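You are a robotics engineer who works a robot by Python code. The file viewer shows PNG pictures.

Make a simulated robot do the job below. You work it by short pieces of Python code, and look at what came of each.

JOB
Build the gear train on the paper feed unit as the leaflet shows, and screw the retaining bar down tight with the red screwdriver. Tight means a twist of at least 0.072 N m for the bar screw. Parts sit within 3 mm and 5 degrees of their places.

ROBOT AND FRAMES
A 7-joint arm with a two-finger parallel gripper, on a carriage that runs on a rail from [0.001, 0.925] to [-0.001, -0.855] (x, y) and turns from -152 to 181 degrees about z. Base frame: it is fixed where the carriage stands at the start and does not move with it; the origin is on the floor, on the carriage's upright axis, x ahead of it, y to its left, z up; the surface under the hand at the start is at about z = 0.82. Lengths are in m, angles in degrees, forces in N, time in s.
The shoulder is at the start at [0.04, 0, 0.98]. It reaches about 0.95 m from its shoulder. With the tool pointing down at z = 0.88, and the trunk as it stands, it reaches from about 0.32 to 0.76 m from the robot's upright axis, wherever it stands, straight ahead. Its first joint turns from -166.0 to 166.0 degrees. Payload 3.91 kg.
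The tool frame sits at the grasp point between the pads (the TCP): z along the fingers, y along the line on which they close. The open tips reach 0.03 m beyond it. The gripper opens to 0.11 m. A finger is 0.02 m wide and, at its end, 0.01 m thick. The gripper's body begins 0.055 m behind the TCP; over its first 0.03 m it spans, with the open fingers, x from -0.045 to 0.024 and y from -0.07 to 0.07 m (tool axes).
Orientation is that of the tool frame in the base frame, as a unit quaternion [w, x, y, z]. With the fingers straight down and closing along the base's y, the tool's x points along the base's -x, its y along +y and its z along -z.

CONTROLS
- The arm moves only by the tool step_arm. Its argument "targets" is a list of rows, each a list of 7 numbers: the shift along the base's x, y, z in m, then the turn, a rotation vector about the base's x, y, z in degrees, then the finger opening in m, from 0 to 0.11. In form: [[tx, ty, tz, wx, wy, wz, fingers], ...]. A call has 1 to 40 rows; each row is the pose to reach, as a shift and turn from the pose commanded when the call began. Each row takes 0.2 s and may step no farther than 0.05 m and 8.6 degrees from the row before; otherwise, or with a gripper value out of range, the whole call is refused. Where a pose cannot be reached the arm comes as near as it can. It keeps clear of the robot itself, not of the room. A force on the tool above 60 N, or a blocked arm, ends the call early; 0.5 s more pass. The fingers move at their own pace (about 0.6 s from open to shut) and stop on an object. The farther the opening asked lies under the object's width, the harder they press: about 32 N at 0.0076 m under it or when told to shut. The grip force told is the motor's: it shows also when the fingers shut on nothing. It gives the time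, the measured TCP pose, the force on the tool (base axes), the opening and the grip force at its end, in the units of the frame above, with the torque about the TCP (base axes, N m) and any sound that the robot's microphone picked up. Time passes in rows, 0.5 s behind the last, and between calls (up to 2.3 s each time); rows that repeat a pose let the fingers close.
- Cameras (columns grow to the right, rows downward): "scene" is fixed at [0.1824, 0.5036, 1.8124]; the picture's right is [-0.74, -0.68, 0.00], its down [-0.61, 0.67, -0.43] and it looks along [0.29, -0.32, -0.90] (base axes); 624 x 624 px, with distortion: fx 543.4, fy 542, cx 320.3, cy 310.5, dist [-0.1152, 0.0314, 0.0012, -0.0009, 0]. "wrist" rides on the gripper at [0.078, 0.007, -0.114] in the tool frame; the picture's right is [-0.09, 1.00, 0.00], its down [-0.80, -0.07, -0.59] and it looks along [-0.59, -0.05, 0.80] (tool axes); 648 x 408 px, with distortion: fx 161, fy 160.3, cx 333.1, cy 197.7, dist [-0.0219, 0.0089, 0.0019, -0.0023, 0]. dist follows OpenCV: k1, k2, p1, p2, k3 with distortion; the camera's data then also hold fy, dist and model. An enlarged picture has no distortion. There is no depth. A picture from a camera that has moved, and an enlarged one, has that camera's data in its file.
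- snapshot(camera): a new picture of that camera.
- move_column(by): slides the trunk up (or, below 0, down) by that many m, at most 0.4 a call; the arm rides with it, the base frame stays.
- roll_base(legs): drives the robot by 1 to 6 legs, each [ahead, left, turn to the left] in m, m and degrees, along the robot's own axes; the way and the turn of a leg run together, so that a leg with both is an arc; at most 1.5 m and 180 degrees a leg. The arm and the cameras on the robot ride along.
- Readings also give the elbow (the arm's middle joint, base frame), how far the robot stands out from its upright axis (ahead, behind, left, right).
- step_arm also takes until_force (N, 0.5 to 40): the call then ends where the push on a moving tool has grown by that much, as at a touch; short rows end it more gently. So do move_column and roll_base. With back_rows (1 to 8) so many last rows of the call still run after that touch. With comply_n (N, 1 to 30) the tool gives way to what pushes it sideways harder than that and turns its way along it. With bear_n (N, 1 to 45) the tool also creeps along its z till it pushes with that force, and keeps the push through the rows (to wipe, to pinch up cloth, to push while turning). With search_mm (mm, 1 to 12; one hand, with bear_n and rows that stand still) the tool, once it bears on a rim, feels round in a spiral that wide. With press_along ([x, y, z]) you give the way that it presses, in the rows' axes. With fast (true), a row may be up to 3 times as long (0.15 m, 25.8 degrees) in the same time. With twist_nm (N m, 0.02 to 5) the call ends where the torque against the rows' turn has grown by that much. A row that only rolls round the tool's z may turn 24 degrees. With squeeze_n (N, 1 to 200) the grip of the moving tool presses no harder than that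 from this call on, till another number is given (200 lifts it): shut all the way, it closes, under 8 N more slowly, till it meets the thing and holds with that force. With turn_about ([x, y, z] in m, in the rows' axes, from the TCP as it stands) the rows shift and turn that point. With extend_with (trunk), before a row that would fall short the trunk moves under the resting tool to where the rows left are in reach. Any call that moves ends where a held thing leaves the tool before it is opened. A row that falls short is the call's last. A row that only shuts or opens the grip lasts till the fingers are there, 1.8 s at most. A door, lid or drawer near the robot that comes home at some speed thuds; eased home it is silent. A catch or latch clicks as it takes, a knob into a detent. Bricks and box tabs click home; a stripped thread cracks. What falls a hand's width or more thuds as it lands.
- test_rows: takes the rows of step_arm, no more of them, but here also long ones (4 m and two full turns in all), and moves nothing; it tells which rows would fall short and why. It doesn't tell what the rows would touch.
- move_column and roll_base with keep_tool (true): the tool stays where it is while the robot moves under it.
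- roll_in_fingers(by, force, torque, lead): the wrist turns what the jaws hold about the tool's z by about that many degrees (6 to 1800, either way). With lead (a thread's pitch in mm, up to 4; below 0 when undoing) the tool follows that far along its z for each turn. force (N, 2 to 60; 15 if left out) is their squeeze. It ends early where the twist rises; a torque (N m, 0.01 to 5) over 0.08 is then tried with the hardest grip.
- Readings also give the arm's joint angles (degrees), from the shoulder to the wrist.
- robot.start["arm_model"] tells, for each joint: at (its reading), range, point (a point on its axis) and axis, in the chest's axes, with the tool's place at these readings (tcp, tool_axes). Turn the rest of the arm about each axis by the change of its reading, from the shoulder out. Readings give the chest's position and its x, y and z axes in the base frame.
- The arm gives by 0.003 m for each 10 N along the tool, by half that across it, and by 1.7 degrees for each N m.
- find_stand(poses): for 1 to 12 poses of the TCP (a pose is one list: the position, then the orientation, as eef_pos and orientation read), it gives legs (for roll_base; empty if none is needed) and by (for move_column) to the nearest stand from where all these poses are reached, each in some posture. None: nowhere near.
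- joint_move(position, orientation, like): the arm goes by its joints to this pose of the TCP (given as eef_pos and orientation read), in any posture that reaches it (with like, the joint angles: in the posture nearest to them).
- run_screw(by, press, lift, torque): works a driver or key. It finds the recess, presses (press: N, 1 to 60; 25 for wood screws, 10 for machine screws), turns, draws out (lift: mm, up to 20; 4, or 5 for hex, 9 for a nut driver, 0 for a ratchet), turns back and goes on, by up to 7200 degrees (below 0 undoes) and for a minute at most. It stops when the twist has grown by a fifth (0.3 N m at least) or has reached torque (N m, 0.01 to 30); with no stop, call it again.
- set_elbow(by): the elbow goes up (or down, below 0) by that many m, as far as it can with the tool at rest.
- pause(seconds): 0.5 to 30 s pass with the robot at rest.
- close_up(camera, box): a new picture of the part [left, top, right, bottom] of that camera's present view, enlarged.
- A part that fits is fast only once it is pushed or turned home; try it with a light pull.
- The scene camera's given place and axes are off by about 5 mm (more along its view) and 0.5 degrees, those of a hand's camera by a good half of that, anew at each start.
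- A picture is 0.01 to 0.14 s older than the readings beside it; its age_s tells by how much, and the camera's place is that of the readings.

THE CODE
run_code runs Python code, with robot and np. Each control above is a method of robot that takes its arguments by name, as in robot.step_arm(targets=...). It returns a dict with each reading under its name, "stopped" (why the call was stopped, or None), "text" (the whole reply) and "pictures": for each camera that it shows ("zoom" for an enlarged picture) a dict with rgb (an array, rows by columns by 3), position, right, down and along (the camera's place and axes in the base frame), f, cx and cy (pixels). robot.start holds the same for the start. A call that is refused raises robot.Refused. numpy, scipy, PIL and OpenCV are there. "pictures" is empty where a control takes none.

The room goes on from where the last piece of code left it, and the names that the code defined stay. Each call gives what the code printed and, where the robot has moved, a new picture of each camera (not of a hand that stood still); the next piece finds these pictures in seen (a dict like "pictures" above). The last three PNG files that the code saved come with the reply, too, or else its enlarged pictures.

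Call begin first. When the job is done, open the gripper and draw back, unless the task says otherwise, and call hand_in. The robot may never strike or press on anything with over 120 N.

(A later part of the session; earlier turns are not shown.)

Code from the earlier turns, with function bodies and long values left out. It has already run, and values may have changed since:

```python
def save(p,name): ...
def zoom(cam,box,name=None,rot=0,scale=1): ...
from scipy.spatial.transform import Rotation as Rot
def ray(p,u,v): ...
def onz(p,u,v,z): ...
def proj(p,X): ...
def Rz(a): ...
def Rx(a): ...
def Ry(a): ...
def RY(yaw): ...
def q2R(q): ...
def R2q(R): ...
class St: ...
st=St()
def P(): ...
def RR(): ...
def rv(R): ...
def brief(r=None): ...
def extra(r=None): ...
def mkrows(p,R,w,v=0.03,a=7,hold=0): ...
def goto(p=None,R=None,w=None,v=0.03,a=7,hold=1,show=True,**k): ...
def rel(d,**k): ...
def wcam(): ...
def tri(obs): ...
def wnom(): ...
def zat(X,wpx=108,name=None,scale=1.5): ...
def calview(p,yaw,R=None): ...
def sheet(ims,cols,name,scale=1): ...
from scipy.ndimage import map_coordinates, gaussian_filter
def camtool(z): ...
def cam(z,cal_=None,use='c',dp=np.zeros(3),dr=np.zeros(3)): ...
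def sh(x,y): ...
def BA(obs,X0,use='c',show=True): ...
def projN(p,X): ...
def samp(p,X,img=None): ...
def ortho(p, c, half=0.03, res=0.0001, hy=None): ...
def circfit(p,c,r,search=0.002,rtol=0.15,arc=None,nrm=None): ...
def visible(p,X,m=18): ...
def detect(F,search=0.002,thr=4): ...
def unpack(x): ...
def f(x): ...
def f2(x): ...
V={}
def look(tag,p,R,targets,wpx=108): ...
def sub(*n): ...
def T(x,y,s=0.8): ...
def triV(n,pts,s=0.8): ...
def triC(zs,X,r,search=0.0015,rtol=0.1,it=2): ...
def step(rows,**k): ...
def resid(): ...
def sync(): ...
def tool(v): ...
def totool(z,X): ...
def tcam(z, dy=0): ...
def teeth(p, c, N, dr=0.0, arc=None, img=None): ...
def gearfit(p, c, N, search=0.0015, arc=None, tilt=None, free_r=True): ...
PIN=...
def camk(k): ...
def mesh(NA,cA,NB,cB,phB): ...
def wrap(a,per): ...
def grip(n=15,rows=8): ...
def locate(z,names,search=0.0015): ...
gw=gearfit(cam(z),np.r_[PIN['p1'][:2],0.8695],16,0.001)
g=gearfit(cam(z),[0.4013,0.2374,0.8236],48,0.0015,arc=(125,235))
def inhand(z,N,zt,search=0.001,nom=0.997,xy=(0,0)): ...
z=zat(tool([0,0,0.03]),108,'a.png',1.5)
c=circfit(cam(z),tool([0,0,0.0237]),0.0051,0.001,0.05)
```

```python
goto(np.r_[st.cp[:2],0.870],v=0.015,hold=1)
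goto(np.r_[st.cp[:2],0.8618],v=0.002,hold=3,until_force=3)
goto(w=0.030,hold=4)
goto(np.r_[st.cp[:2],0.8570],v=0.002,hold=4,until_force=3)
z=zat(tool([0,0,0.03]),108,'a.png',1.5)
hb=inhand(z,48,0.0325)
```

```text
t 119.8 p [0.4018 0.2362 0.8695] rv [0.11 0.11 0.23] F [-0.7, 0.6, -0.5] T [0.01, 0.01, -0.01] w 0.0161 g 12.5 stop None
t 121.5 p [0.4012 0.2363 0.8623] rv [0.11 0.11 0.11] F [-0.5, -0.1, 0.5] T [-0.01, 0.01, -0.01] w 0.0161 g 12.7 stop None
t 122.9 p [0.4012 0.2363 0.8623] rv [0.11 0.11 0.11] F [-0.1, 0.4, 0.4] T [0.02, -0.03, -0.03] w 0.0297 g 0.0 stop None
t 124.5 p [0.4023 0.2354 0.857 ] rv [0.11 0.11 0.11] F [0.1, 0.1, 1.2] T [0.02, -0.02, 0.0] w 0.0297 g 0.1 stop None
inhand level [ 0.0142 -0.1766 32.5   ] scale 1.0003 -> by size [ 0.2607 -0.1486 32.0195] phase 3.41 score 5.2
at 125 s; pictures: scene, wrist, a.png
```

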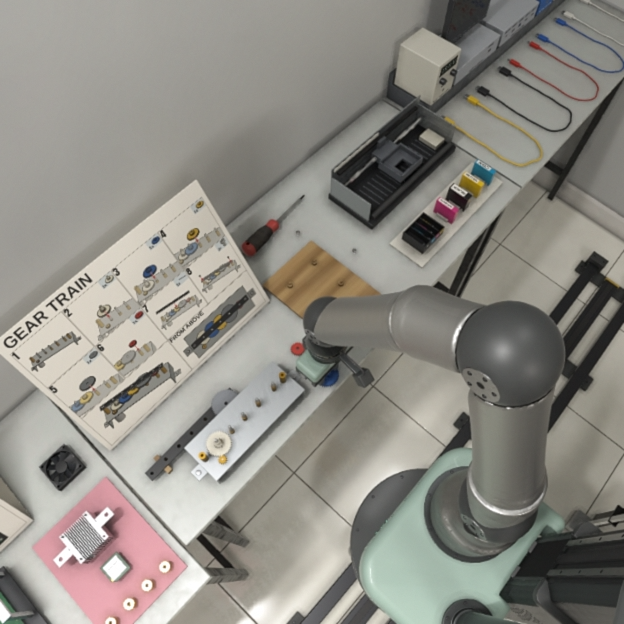

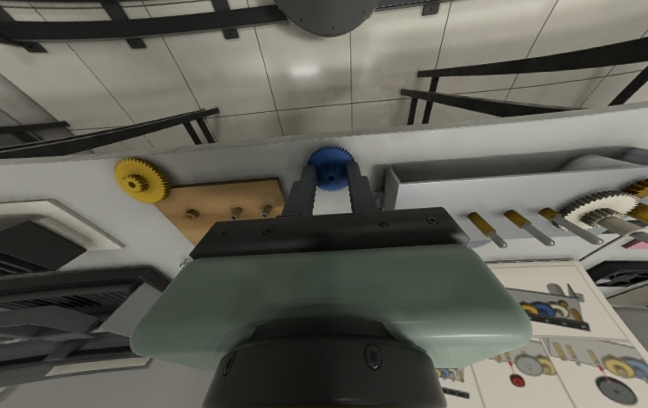

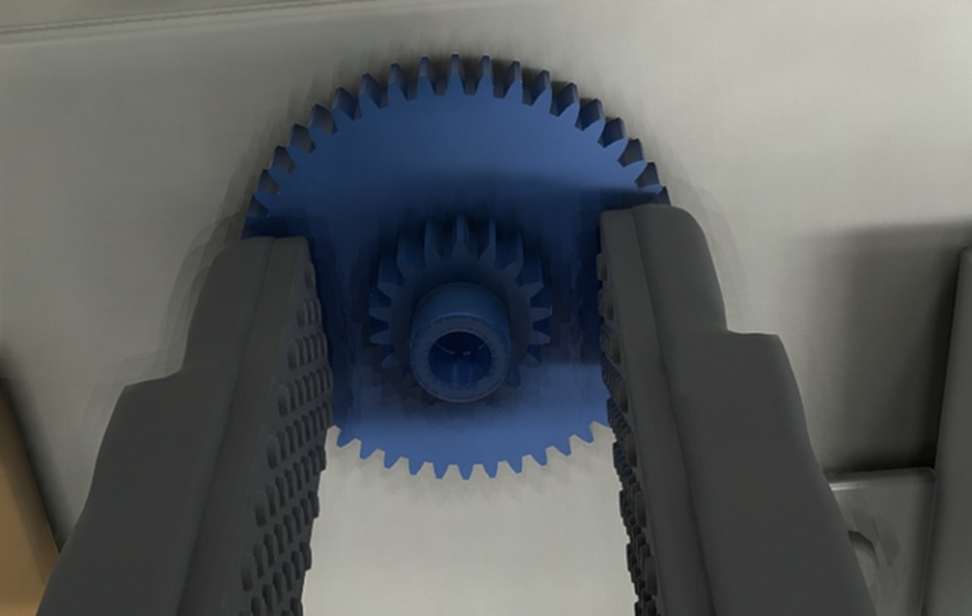

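```python
grip(15)
rel([0,0,0.02],v=0.005)
goto(np.r_[st.cp[:2],0.955],hold=4); extra()
z=zat(tool([0,0,0.03]),108,'a.png',1.5)
hb=inhand(z,48,0.0322)
c=circfit(cam(z),tool([0,0,0.0178]),0.0051,0.001,0.05); print(c,totool(z,c[0]))
```

```text
t 127.3 p [0.4023 0.2354 0.857 ] rv [0.11 0.11 0.11] F [-0.4, -0.2, -0.1] T [0.0, 0.0, -0.05] w 0.0159 g 12.3 stop None
t 128.7 p [0.4026 0.2361 0.8772] rv [0.23 0.11 0.11] F [0.3, -0.4, 0.1] T [0.04, -0.02, -0.01] w 0.0159 g 12.5 stop None
t 130.2 p [0.4015 0.2371 0.9556] rv [0.11 0.11 0.11] F [-0.1, -0.4, -0.3] T [-0.03, -0.01, 0.02] w 0.0159 g 12.5 stop None
  | mean force: [0.08, 0.01, 0.06]
  | joint angles: [8.3, 3.2, 4.8, 125.6, -0.2, 51.3, -3.4]
  | joints allow a turn about the tool's z of: [170.0, -170.0]
inhand level [ 0.1914 -0.1755 32.2   ] scale 0.9994 -> by size [ 0.3676 -0.1554 31.8565] phase 3.4 score 5.7
(array([0.4013, 0.2367, 0.9372]), np.float64(0.005161562223523681), np.float64(3.1907048498059063)) [ 0.0002 -0.0002  0.0178]
at 130 s; pictures: scene, wrist, a.png
```

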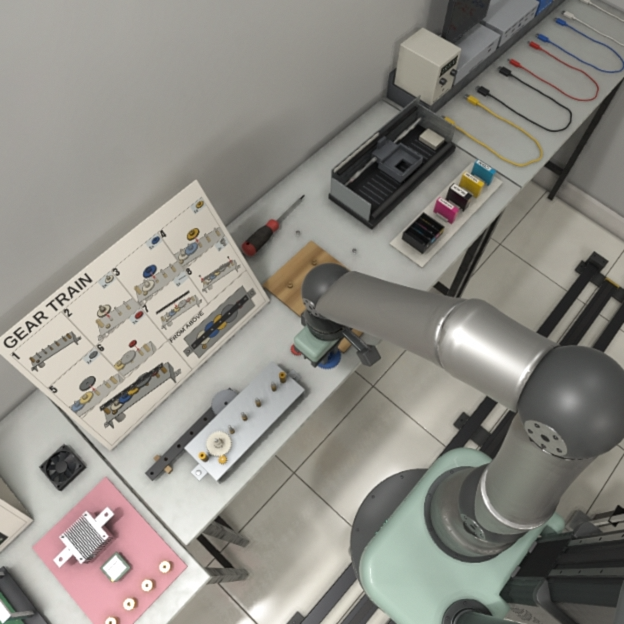

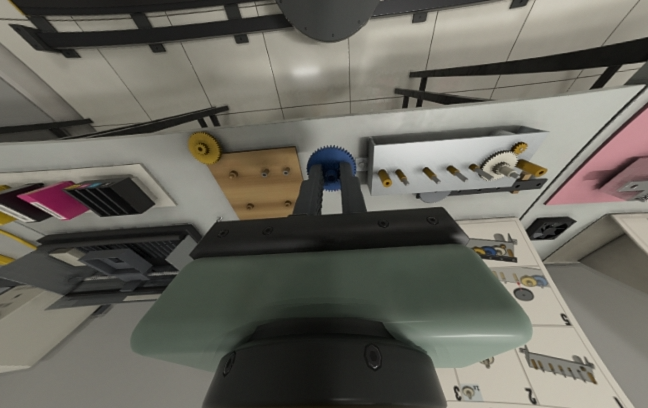

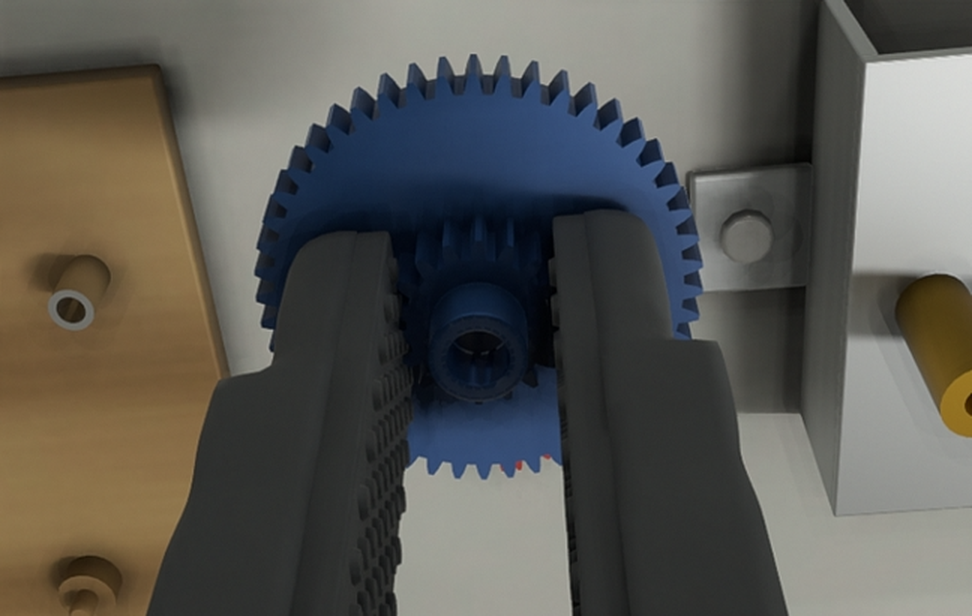

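```python
def hover(pin,off,R,zbot,gap=0.004):
    p=PIN[pin]-R@np.array([off[0],off[1],zbot])
    goto(p+[0,0,0.022],R,hold=1)
    goto(p+[0,0,gap],v=0.005,hold=5)
    return p
hover('p2',(0.0003,-0.0002),RY(-2.37),0.0376)
z=zat(PIN['p2']+[0,0.012,0],150,'a.png',2)
print(locate(z,['L','p1','p3']))
print(gearfit(cam(z),np.r_[PIN['p1'][:2],0.8628],44,0.001,arc=(60,210)))
hb=inhand(z,48,0.032)
```

```text
t 132.1 p [0.4453 0.4384 0.9521] rv [-0.23  0.11 -2.29] F [0.5, -0.6, 0.3] T [0.0, 0.01, 0.01] w 0.0159 g 12.7 stop None
t 134.0 p [0.4461 0.438  0.9338] rv [-0.23  0.11 -2.18] F [-0.3, 0.3, 0.0] T [0.02, 0.04, -0.01] w 0.0159 g 12.4 stop None
   L [0.33 0.57] 6.15 9.0
   p1 [0.12 0.5 ] 1.77 9.3
   p3 [0.11 0.61] 1.86 3.8
[0.0002 0.0005 0.    ]
(array([0.4453, 0.4704, 0.8628]), np.float64(1.1701887818393892), np.float64(1.0013719114230168), np.float64(10.235009776092603))
inhand level [ 0.3099 -0.1679 32.    ] scale 0.9987 -> by size [ 0.4354 -0.1536 31.7553] phase 0.98 score 4.1
at 134 s; pictures: scene, wrist, a.png
```

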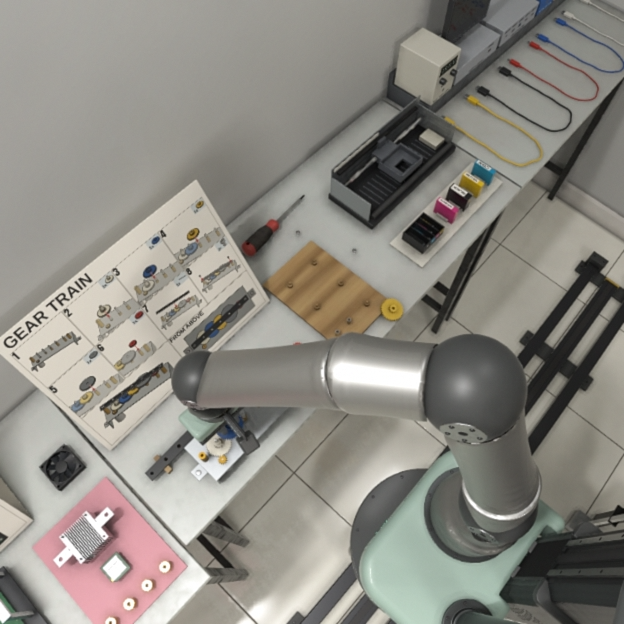

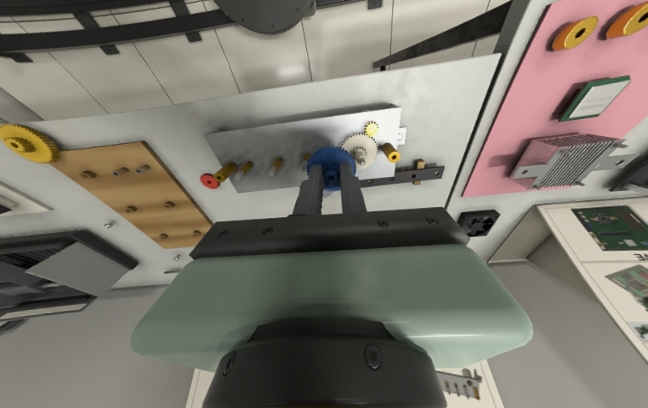

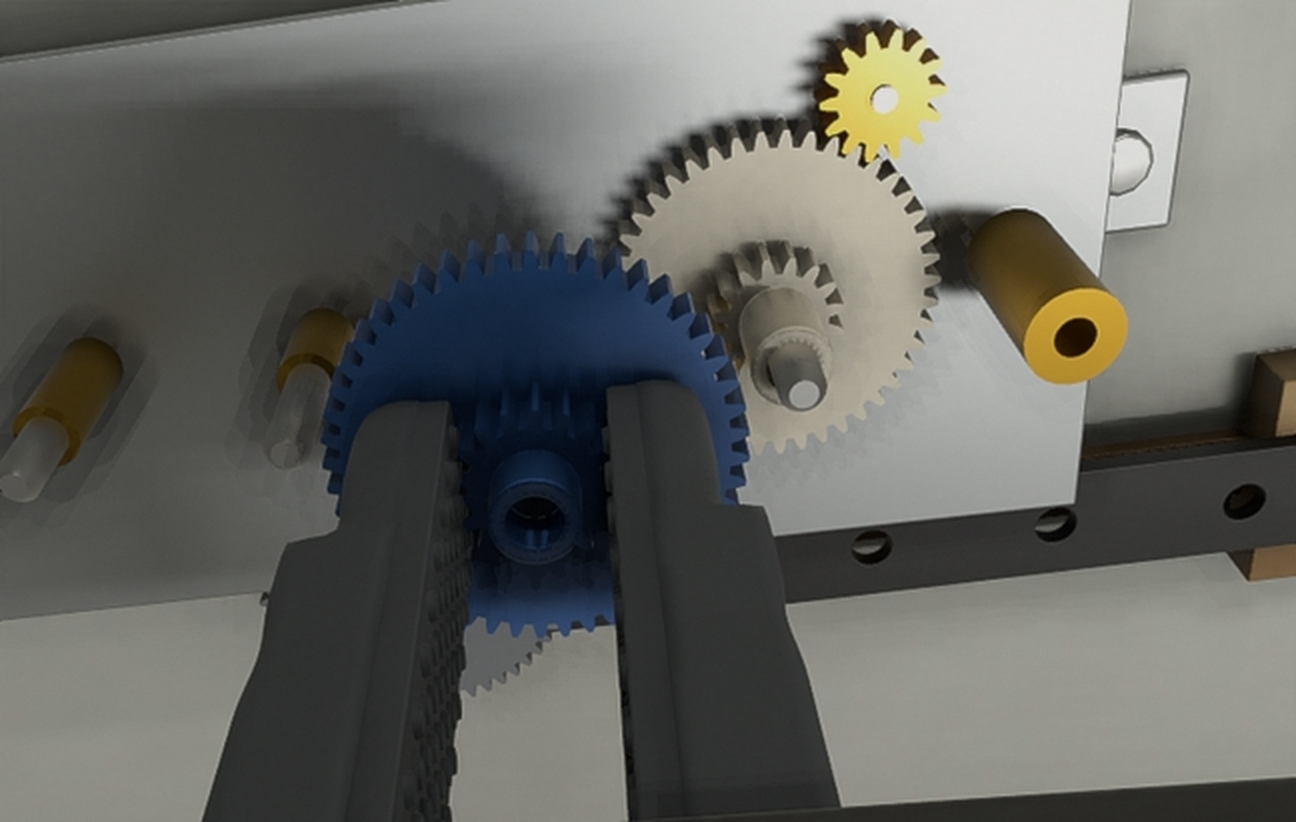

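```python
def meanF(r=None):
    r=r or st.r
    return np.array(r.get('mean force',r['force']),float)
def ease():
    r=step([[0,0,0,0,0,0,st.w]]*5); F=meanF(); d=np.r_[F[:2]*0.00013,0]
    print('  ease',F)
    if np.linalg.norm(F[:2])>0.7: rel(d,hold=2,show=False)
def down(zz,v=0.0015,f=3.5,hold=2): return goto(np.r_[st.cp[:2],zz],v=v,hold=hold,until_force=f)
rel([0.0001,0.0005,0],hold=2)
down(0.922)
if not st.r['stopped']:
    ease(); down(0.909,0.002)
if not st.r['stopped']:
    ease(); down(0.898,0.001,3)
z=zat(PIN['p2']+[0,0.012,-0.02],120,'a.png',2)
```

```text
t 134.7 p [0.4456 0.4398 0.9343] rv [-0.23  0.11 -2.18] F [0.4, -0.7, -0.7] T [-0.02, -0.01, -0.02] w 0.0159 g 12.7 stop None
t 136.9 p [0.4462 0.4381 0.9225] rv [-0.23  0.11 -2.18] F [-0.2, -1.2, 0.5] T [-0.02, 0.0, -0.02] w 0.0159 g 12.8 stop None
  ease [-0.17  0.11 -0.06]
t 140.0 p [0.4453 0.4377 0.9093] rv [-0.23  0.11 -2.18] F [-0.1, -0.6, 0.6] T [0.01, -0.02, -0.02] w 0.0159 g 12.5 stop None
  ease [ 0.06  0.   -0.33]
t 143.7 p [0.4459 0.4383 0.9032] rv [-0.23  0.11 -2.18] F [0.5, -0.6, -0.5] T [0.0, 0.04, 0.02] w 0.0159 g 13.1 stop stopped in row 10: the force on the tool changed by as much as was asked; the commanded pose now lies on the row's line, as far along as the tool got
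at 144 s; pictures: scene, wrist, a.png
```

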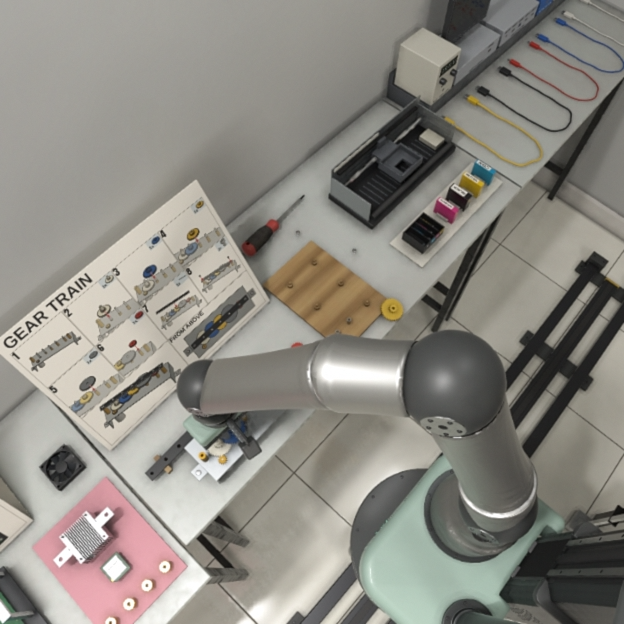

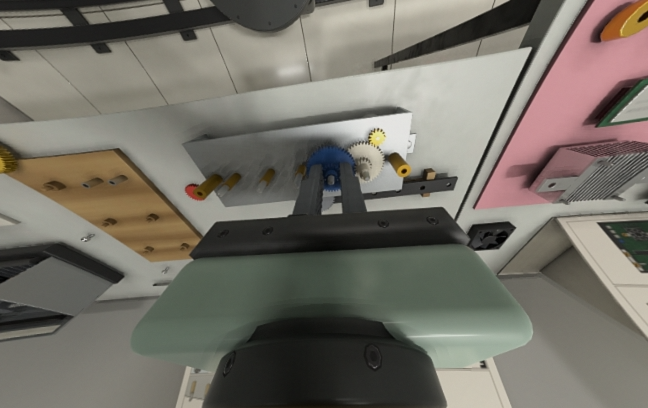

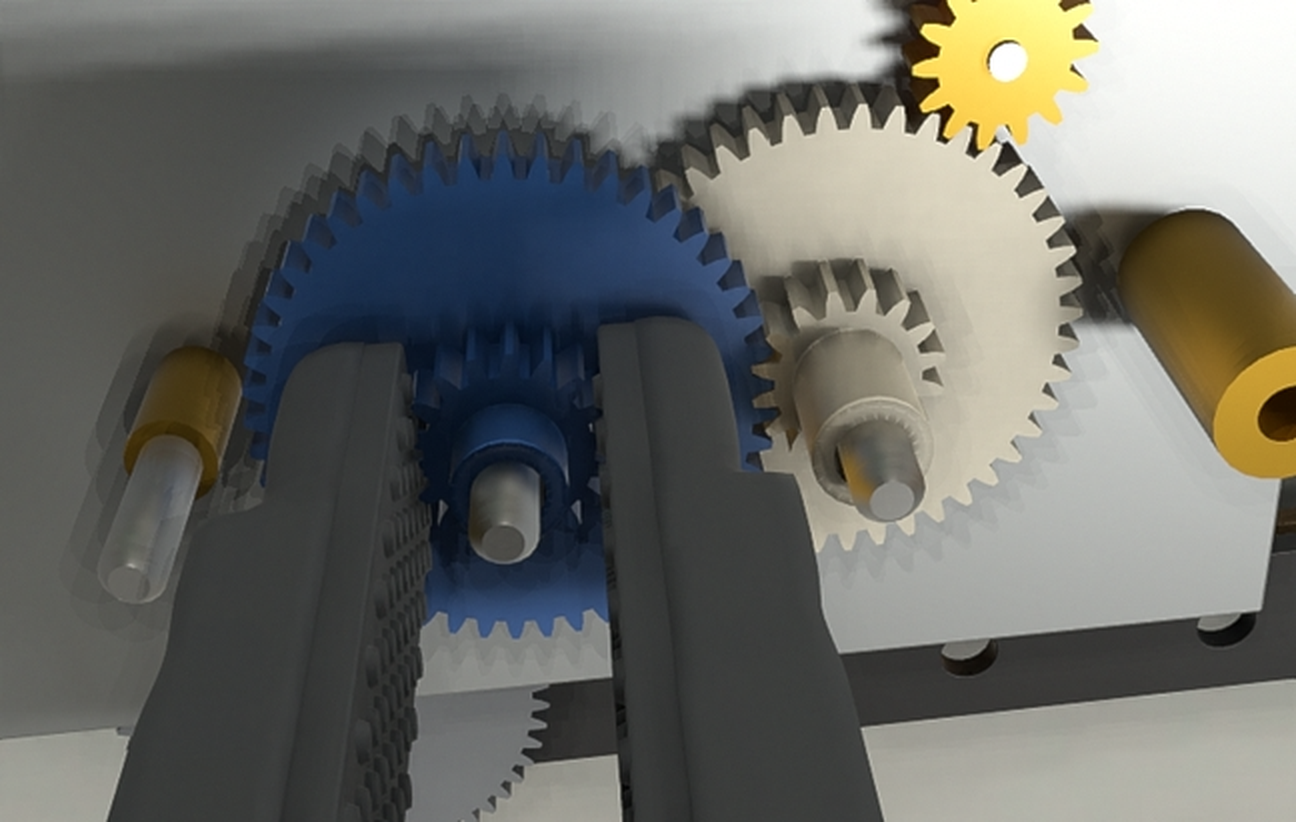

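```python
def syncz():
    a=np.array(st.res); m=a[:,2].mean(); print('syncz',round(m,2),len(a)); st.cp[2]+=m*1e-3; st.res=[x-np.array([0,0,m,0,0,0]) for x in st.res]
goto(w=0.026,hold=4)
rel([0,0,0.02],v=0.01,show=False); rel([0,0,0.025],v=0.01,show=False)
goto([0.47,0.44,0.945],RY(0),show=False); goto([0.49,0.43,0.945],RY(0),show=False); goto([0.50,0.43,0.945],RY(0),hold=4)
syncz()
z=zat(PIN['p2']-[0,0.0,0.02],108,'a.png',1.5); print(locate(z,['p1','p2','p3']))
print(gearfit(cam(z),np.r_[PIN['p2'][:2],0.8695],48,0.001))
gb=gearfit(cam(z),np.r_[PIN['p2'][:2],0.8762],18,0.001); print(gb)
print('need',mesh(46,PIN['p3'],18,PIN['p2'],gb[1]))
goto([0.45,0.25,0.96],RY(0))
V['yellow']=[]
look('',[0.44,0.045,0.92],RY(0),sub('yellow'))
look('',[0.385,0.045,0.92],RY(0),sub('yellow'))
look('',[0.40,0.045,0.92],RY(-70),sub('yellow'))
look('',[0.40,0.045,0.92],RY(60),sub('yellow'))
sheet([z['rgb'] for z in V['yellow']],2,'b.png')
```

```text
t 144.8 p [0.4459 0.4383 0.9032] rv [-0.23  0.11 -2.18] F [0.7, 0.4, -0.6] T [0.0, 0.0, 0.0] w 0.0257 g 0.1 stop None
t 149.2 p [0.5018 0.4293 0.9445] rv [0.   0.   0.11] F [0.3, 0.2, 0.2] T [0.02, -0.01, 0.0] w 0.0257 g 0.0 stop None
syncz -0.73 6
   p1 [-0.6   0.71] 1.83 14.7
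   p2 [-0.62  0.65] 1.8 11.4
   p3 [-0.62  0.62] 1.8 8.1
[-0.0006  0.0007  0.    ]
(array([0.4443, 0.439 , 0.8695]), np.float64(1.2055746528995992), np.float64(1.0036564015189355), np.float64(8.302764532095935))
(array([0.4444, 0.439 , 0.8762]), np.float64(12.350050082865753), np.float64(0.9983665140218436), np.float64(7.4506961752901315))
need 6.842729461373359
t 151.2 p [0.4499 0.2503 0.9613] rv [-0.11 -0.11  0.11] F [0.2, 0.5, 0.3] T [-0.01, -0.01, 0.03] w 0.0257 g 0.1 stop None
t 153.4 p [0.4403 0.0449 0.9192] rv [-0.11  0.    0.11] F [-0.5, -0.6, -0.4] T [0.04, 0.02, 0.0] w 0.0257 g 0.0 stop None
t 154.7 p [0.3843 0.0447 0.9202] rv [-0.11 -0.11  0.11] F [-0.6, 1.0, 0.4] T [0.02, -0.01, -0.01] w 0.0257 g 0.0 stop None
t 157.6 p [0.4018 0.0448 0.9194] rv [ -0.12   0.24 -70.05] F [-1.7, 0.6, -0.9] T [0.01, 0.0, 0.02] w 0.0257 g 0.1 stop None
t 162.3 p [0.4017 0.0444 0.9198] rv [-0.12  0.12 60.  ] F [-0.6, -0.8, 0.6] T [0.02, 0.03, -0.01] w 0.0257 g 0.1 stop None
at 162 s; pictures: scene, wrist, a.png, b.png
```

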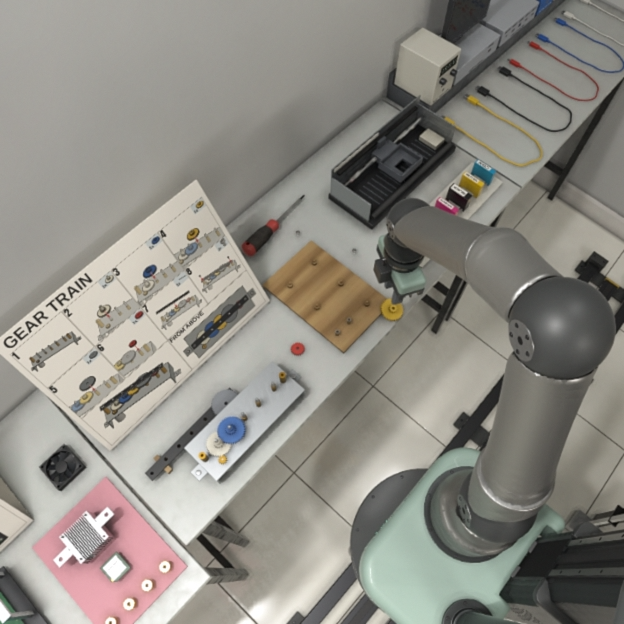

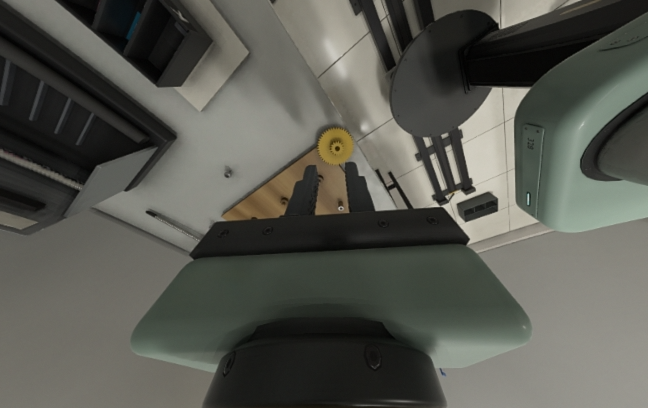

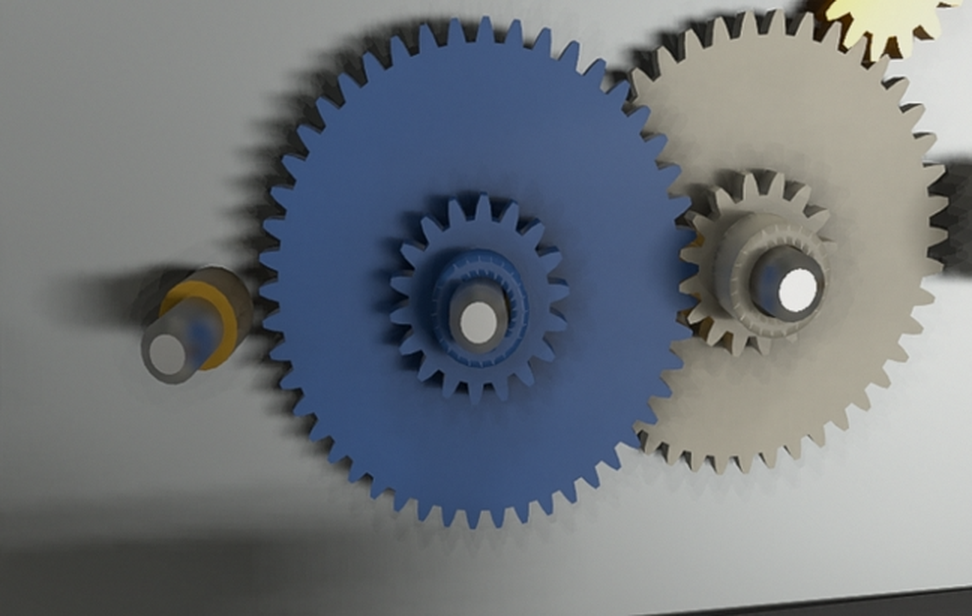

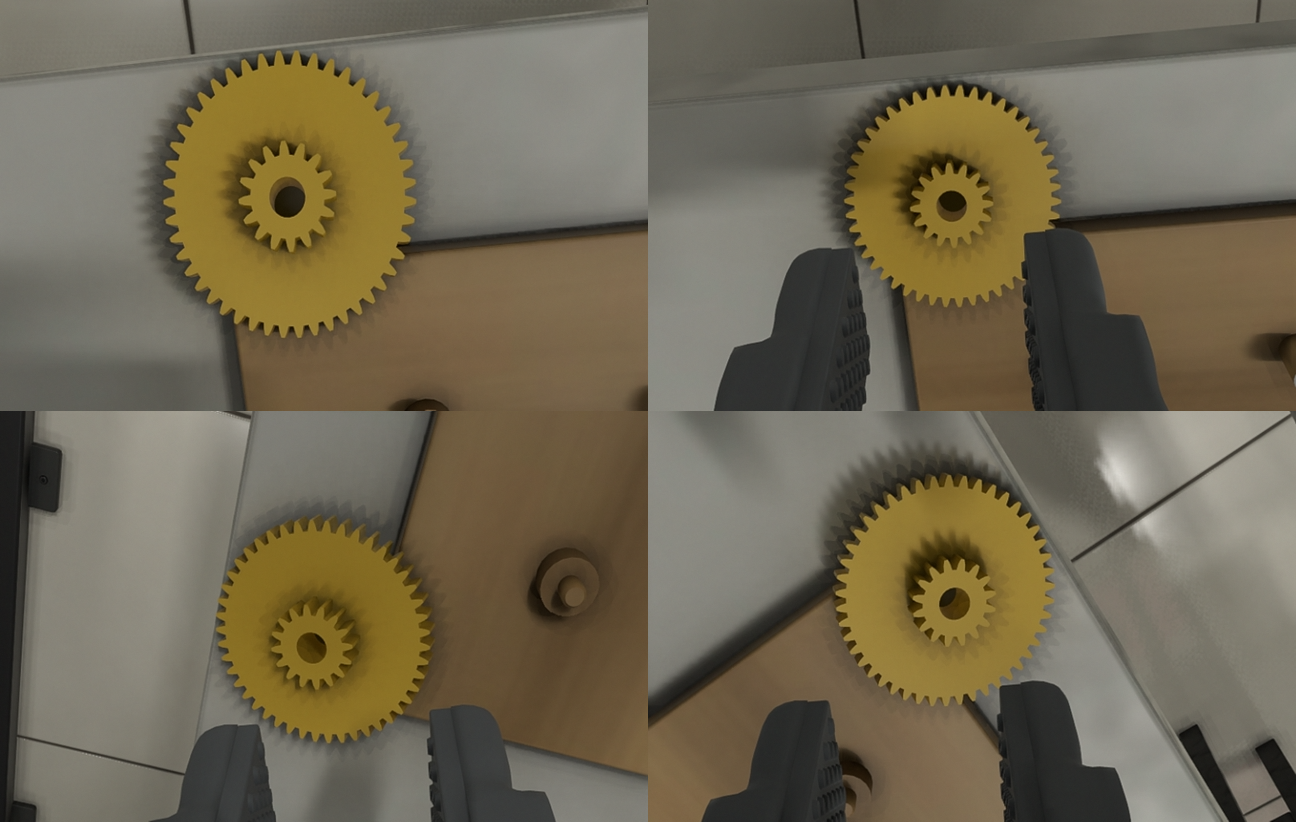

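```python
from scipy.optimize import minimize
Xy,e=triV('yellow',{0:(287,197),1:(953,206),2:(311,648),3:(954,603)},1); print(Xy,e)
TP=[(1.0,0,(1,0)),(0.5,0.55,(0.4,0.92)),(0.5,-0.55,(0.4,-0.92)),(-0.2,0.8,(0.3,0.95)),(-0.2,-0.8,(0.3,-0.95)),(-1.25,np.pi/2,(1,0))]
def toothpts(N,ph):
    out=[];nn=[]
    for ro,t,nr in TP:
        a=np.radians(ph)+np.arange(N)*2*np.pi/N+t/(N/2)
        U=np.c_[np.cos(a),np.sin(a),0*a]; W=np.c_[-np.sin(a),np.cos(a),0*a]
        out.append((N/2+ro)*1e-3*U); nn.append(nr[0]*U+nr[1]*W)
    return np.vstack(out),np.vstack(nn)
def pose_fit(z,N,X0,tilts,dz=0,free=True):
    # single view: centre (3), tilt (2), phase; X0 = centre of a point dz above the toothed face
    p=cam(z); img=gaussian_filter(p['rgb'].astype(float),(0.8,0.8,0))
    def sc(x):
        Rm=Rot.from_rotvec([x[3],x[4],0],degrees=True).as_matrix(); X,n=toothpts(N,x[5]); X=(X-[0,0,dz])@Rm.T+X0+x[:3]*1e-3; n=n@Rm.T
        return -np.nanmean(np.sqrt(np.linalg.norm(samp(p,X-n*0.00022,img)-samp(p,X+n*0.00022,img),axis=1)))
    c=sorted([(sc(np.array([0,0,0,a,b,ph])),a,b,ph) for a,b in tilts for ph in np.arange(0,360/N,360/N/6)])
    best=None
    for _,a,b,ph in c[:6]:
        x=np.array([0,0,0,a,b,ph],float)
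        for it in range(2):
            o=minimize(sc,x,method='Nelder-Mead',options=dict(initial_simplex=np.vstack([x,x+np.diag([.3,.3,.5,1.5,1.5,1])]),xatol=1e-2,fatol=1e-3)); x=o.x
        if best is None or o.fun<best.fun: best=o
    x=best.x; return X0+x[:3]*1e-3,x[3:5],x[5]%(360/N),-best.fun
tl=[(a,b) for a in np.arange(-6,13,2) for b in np.arange(-22,-5,2)]
for z in V['yellow']: print(pose_fit(z,46,Xy,tl,0.0067))
```

```text
[0.3915 0.0447 0.8379] [0.39, 1.26, 0.53, 0.59]
(array([0.3919, 0.0444, 0.8373]), array([ -0.2281, -13.7707]), np.float64(6.788897583022471), np.float64(8.700191988649747))
(array([0.3916, 0.0455, 0.8371]), array([  0.1362, -14.3637]), np.float64(6.792509547623155), np.float64(7.727335556731969))
(array([0.3916, 0.0439, 0.8368]), array([  0.185 , -14.2288]), np.float64(6.8376370220581055), np.float64(7.083798550824069))
(array([0.3914, 0.0445, 0.8366]), array([ -0.1808, -13.8506]), np.float64(6.831992826802092), np.float64(8.024626736682276))
at 162 s; pictures: none, as the robot has not moved
```

```python
Ryel=Ry(-14.05)@RY(0); ax=Ry(-14.05)@np.array([0,0,1.]); Xy=np.array([0.3916,0.0445,0.837])
goto(Xy+ax*0.075,Ryel,w=0.028,hold=1)
goto(Xy+ax*0.042,v=0.008,hold=5)
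z=zat(tool([0,0,0.04]),108,'a.png',1.5)
hy=inhand(z,46,0.0487) if False else None
print(pose_fit(z,46,Xy,[(0,-14)],0.0067))
print(st.r['joint angles'])
```

```text
t 164.6 p [0.3727 0.0438 0.9085] rv [ -0.23 -13.78  -0.23] F [-0.4, -0.5, 0.2] T [0.04, 0.01, -0.03] w 0.0281 g 0.0 stop None
t 166.7 p [0.3808 0.0446 0.877 ] rv [ -0.23 -13.78   0.  ] F [0.2, -0.3, 0.3] T [0.02, -0.01, 0.0] w 0.0281 g 0.1 stop None
(array([0.3926, 0.0448, 0.8368]), array([  0.1584, -14.0807]), np.float64(6.9282689086243), np.float64(5.80430688426805))
[36.4, 12.1, 0.2, 131.2, 17.9, 26.4, -51.4]
at 167 s; pictures: scene, wrist, a.png
```

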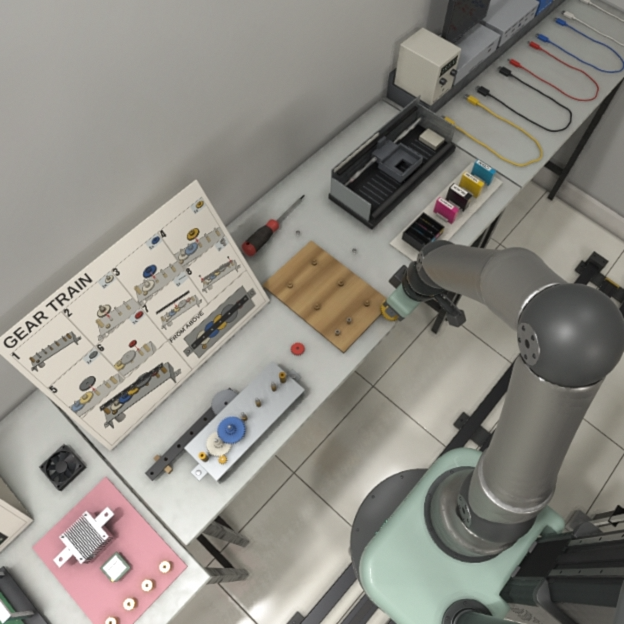

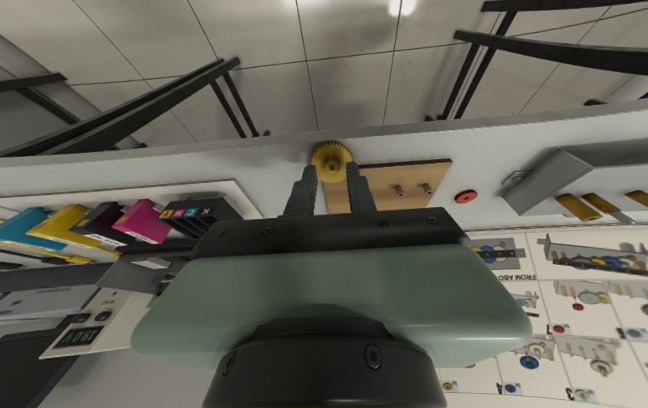

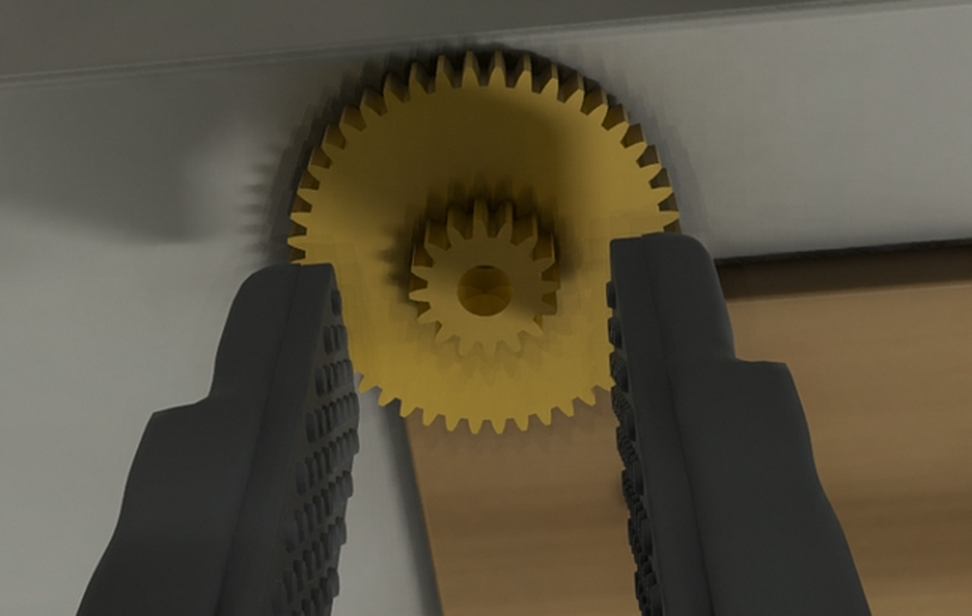

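```python
Xy=np.array([0.3925,0.0448,0.8369])
goto(Xy+ax*0.0255,v=0.003,hold=4,until_force=3)
z=zat(tool([0,0,0.03]),108)
o=pose_fit(z,46,Xy,[(0,-14)],0.0067); print(o,totool(z,o[0])*1000)
if np.abs(totool(z,o[0])[:2]).max()<0.001 and not st.r['stopped']:
    grip(15)
    rel(ax*0.02,v=0.004)
    goto([0.41,0.08,0.94],RY(0),hold=4); extra()
    z=zat(tool([0,0,0.03]),108,'a.png',1.5)
    hy=inhand(z,46,0.0322)
    o=pose_fit(z,46,tool([0,0,0.0255]),[(0,0)],0.0067); print(o,totool(z,o[0])*1000)
```

```text
t 168.9 p [0.3871 0.045  0.8609] rv [ -0.23 -13.78   0.  ] F [0.5, 0.2, -0.1] T [-0.05, -0.02, 0.02] w 0.0281 g 0.1 stop None
(array([0.3913, 0.0454, 0.8375]), array([ -2.9409, -13.3133]), np.float64(4.44373176792714), np.float64(3.6157991055928163)) [ 1.0237  0.6429 24.6685]
at 169 s; pictures: scene, wrist, 227_zoom.png
```

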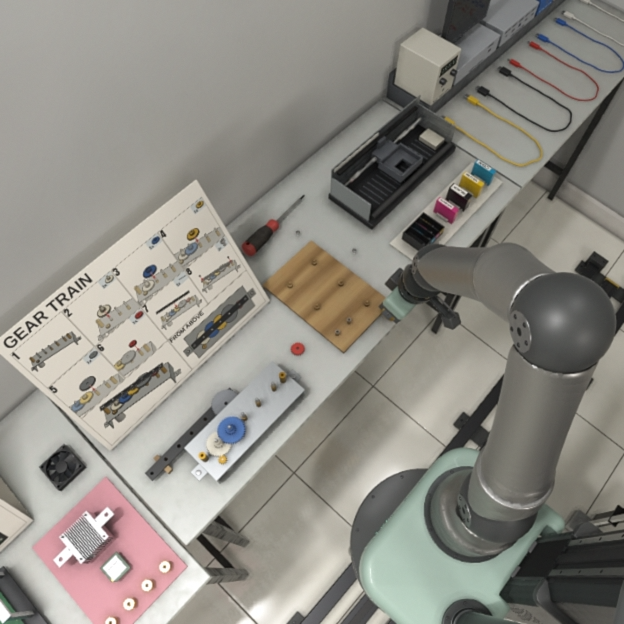

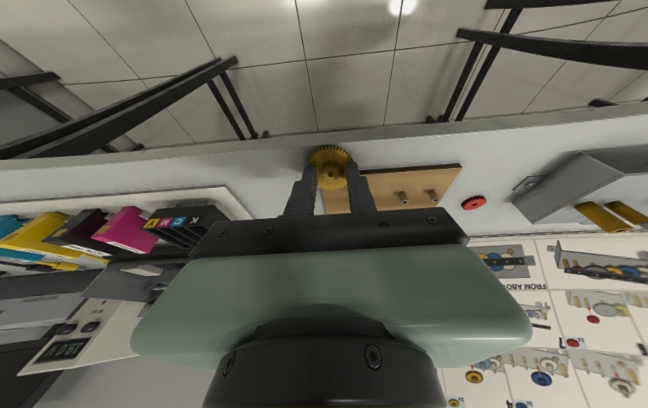

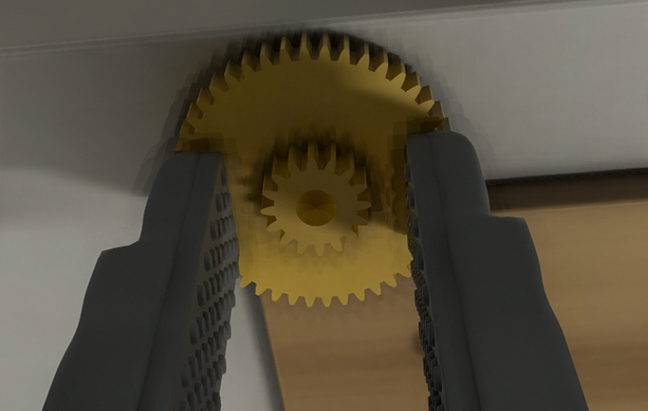

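```python
def ontool(z,u,v,zt):
    return onz(tcam(z),u,v,zt)
b=ontool(z,316,208,0.0255); print(b*1000)
if np.abs(b[:2]).max()<0.001:
    grip(15)
    rel(ax*0.02,v=0.004)
    goto([0.41,0.08,0.94],RY(0),hold=4); extra()
    z=zat(tool([0,0,0.03]),108,'a.png',1.5)
    hy=inhand(z,46,0.0322)
    o=pose_fit(z,46,tool([*hy[1][:2],hy[1][2]]),[(0,0),(0,1),(0,-1)],0); print(o,totool(z,o[0])*1000)
```

```text
[ 0.5288 -0.5234 25.5   ]
t 171.5 p [0.3874 0.0445 0.8606] rv [ -0.23 -13.78   0.  ] F [0.1, 0.1, 0.8] T [0.0, -0.01, 0.01] w 0.0142 g 12.9 stop None
t 172.8 p [0.3819 0.0439 0.8815] rv [ -0.23 -13.78   0.  ] F [-0.1, 0.9, 0.1] T [-0.03, 0.02, -0.05] w 0.0142 g 12.1 stop None
t 174.3 p [0.4102 0.0815 0.9392] rv [ 0.23  0.   -0.11] F [-0.6, 0.3, 0.5] T [-0.03, 0.0, -0.01] w 0.0142 g 12.5 stop None
  | mean force: [0.15, 0.21, 0.2]
  | joint angles: [23.7, 11.0, -2.4, 118.6, 0.8, 50.5, -26.3]
  | joints allow a turn about the tool's z of: [260.0, -150.0]
inhand level [ 0.1038 -0.1869 32.2   ] scale 1.0048 -> by size [ 0.6827 -0.121  31.0727] phase 6.6 score 5.0
(array([0.4095, 0.0799, 0.9086]), array([0.6433, 0.0764]), np.float64(6.785152250657052), np.float64(4.95669323317446)) [ 0.5066 -0.1207 31.4142]
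at 174 s; pictures: scene, wrist, a.png
```

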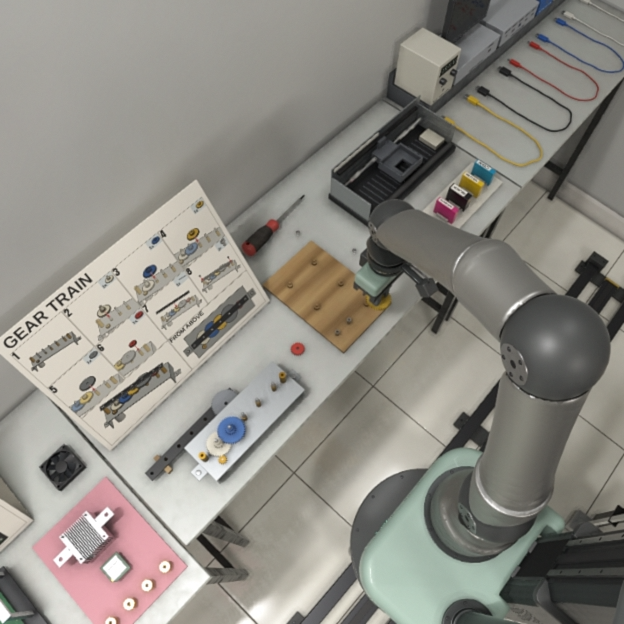

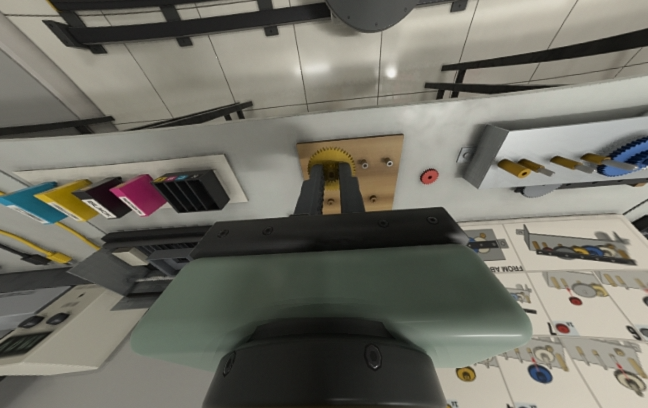

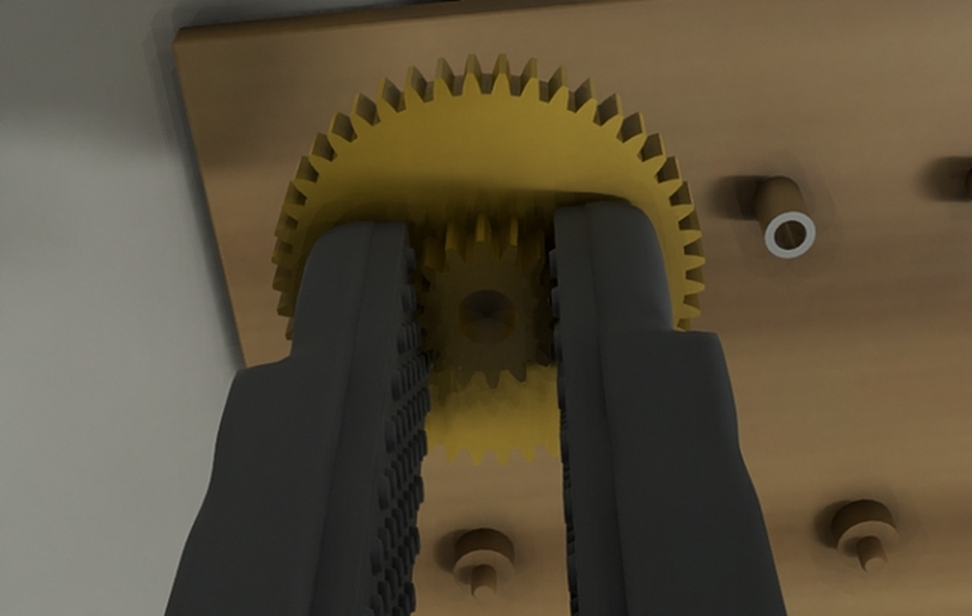

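```python
goto([0.43,0.25,0.96],RY(0),show=False)
hover('p3',(0.0005,-0.00012),RY(0.15),0.037)
z=zat(PIN['p3']+[0,0.012,0],150,'a.png',2)
print(locate(z,['p1','p2','p4']))
print(gearfit(cam(z),np.r_[PIN['p2'][:2],0.8695],48,0.001,arc=(90,200)))
hy=inhand(z,46,0.0314); resid()
```

```text
t 177.8 p [0.445  0.4066 0.9513] rv [-0.11  0.   -0.11] F [0.4, 0.6, -0.7] T [0.0, 0.05, -0.07] w 0.0142 g 12.9 stop None
t 179.7 p [0.4456 0.4059 0.9331] rv [-0.11  0.   -0.11] F [0.1, 0.3, 1.2] T [0.02, 0.0, 0.0] w 0.0142 g 12.7 stop None
   p1 [-0.41  0.16] 1.77 10.7
   p2 [-0.15  0.2 ] 1.8 9.3
   p4 [ 0.36 -0.01] 1.83 3.2
[-0.0003  0.0002  0.    ]
(array([0.4451, 0.4386, 0.8695]), np.float64(1.358252164385934), np.float64(1.002552911295796), np.float64(8.211143062072608))
inhand level [ 0.4942 -0.1496 31.4   ] scale 1.001 -> by size [ 0.7901 -0.1158 30.824 ] phase 6.69 score 4.5
resid n 20 [ 0.29 -0.06 -0.25 -0.11  0.08  0.  ] sd [0.83 0.55 0.63 0.11 0.13 0.15]
at 180 s; pictures: scene, wrist, a.png
```

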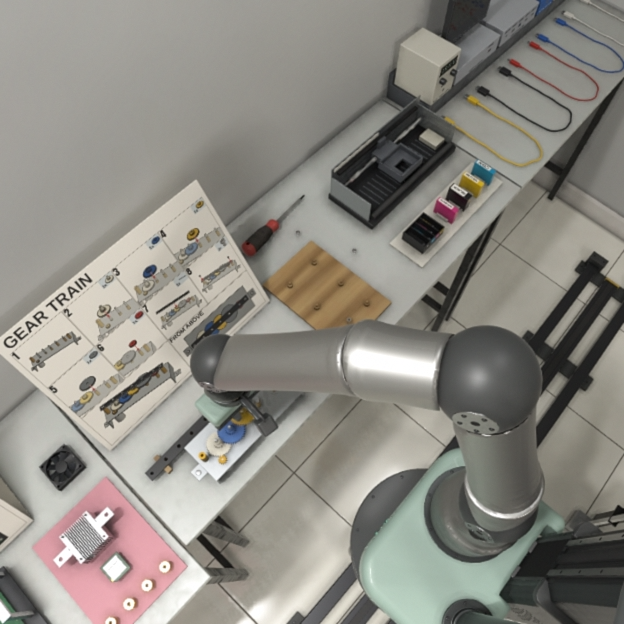

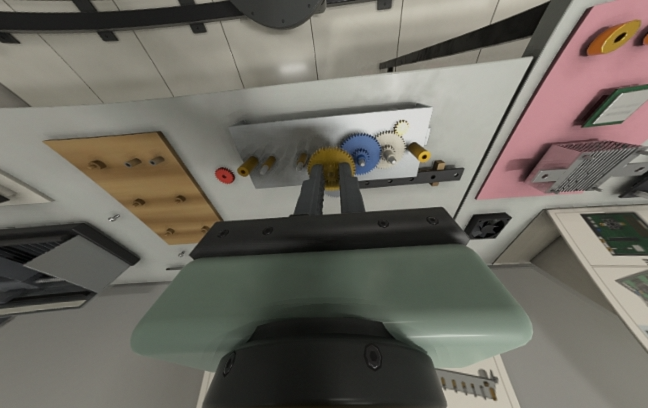

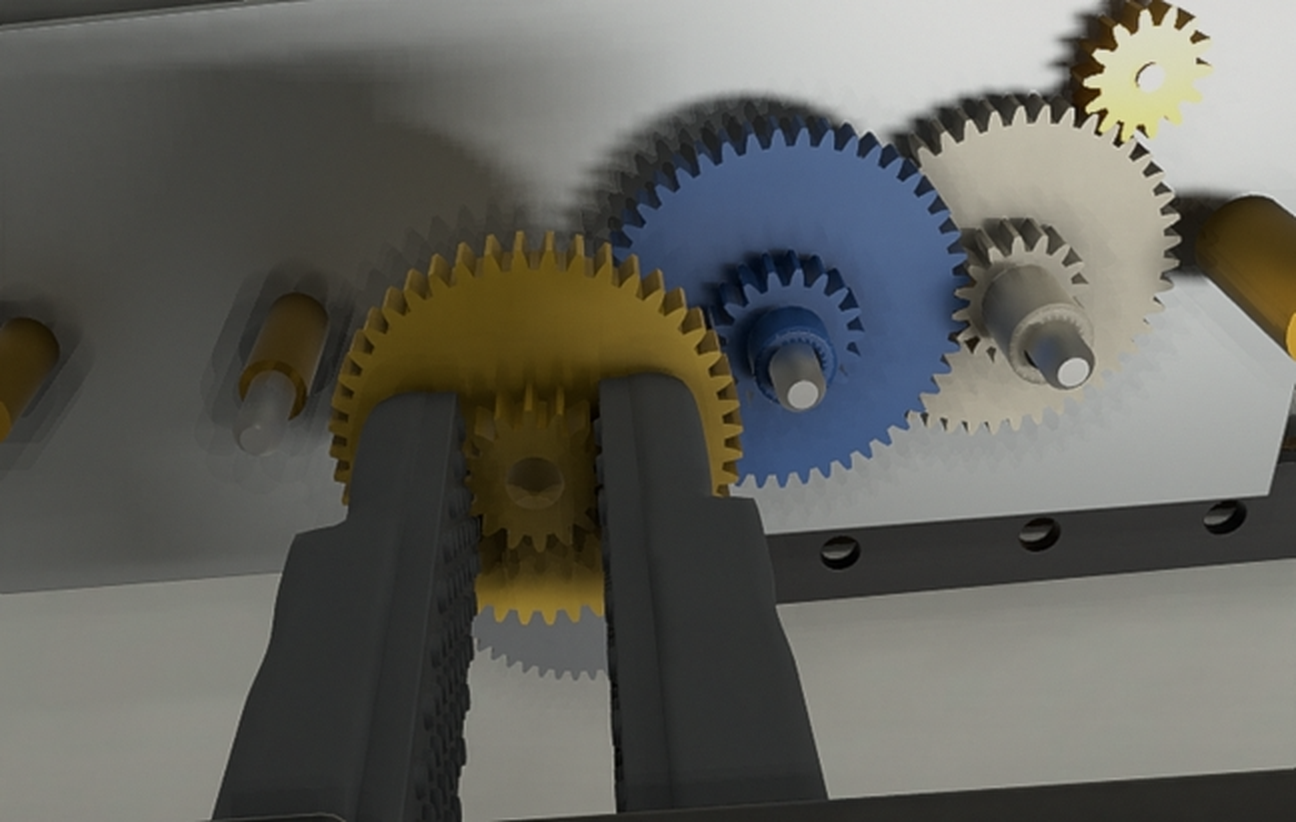

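```python
goto(st.cp+[0.0002,0.0002,0],RY(0.6),hold=2)
down(0.922)
if not st.r['stopped']:
    ease(); down(0.915,0.002)
if not st.r['stopped']:
    ease(); down(0.904,0.001,3)
z=zat(PIN['p3']+[0,0.012,-0.02],120,'a.png',2)
```

```text
t 180.4 p [0.4456 0.4059 0.9331] rv [ 0.11 -0.11  0.34] F [-0.4, 0.5, 0.1] T [-0.01, 0.0, 0.0] w 0.0142 g 12.6 stop None
t 182.6 p [0.4452 0.4052 0.9222] rv [ 0.11 -0.11  0.34] F [0.5, 0.0, -0.1] T [-0.02, 0.02, -0.01] w 0.0142 g 12.4 stop None
  ease [ 0.23 -0.25 -0.47]
t 185.1 p [0.4453 0.4062 0.9163] rv [ 0.11 -0.11  0.34] F [0.8, 0.0, 0.0] T [-0.01, 0.03, 0.01] w 0.0142 g 12.2 stop None
  ease [-0.33  0.03 -0.27]
t 188.5 p [0.4455 0.4064 0.9071] rv [ 0.11 -0.11  0.34] F [0.5, -0.5, 0.1] T [-0.03, -0.02, -0.01] w 0.0142 g 12.8 stop stopped in row 9: the force on the tool changed by as much as was asked; the commanded pose now lies on the row's line, as far along as the tool got
at 189 s; pictures: scene, wrist, a.png
```

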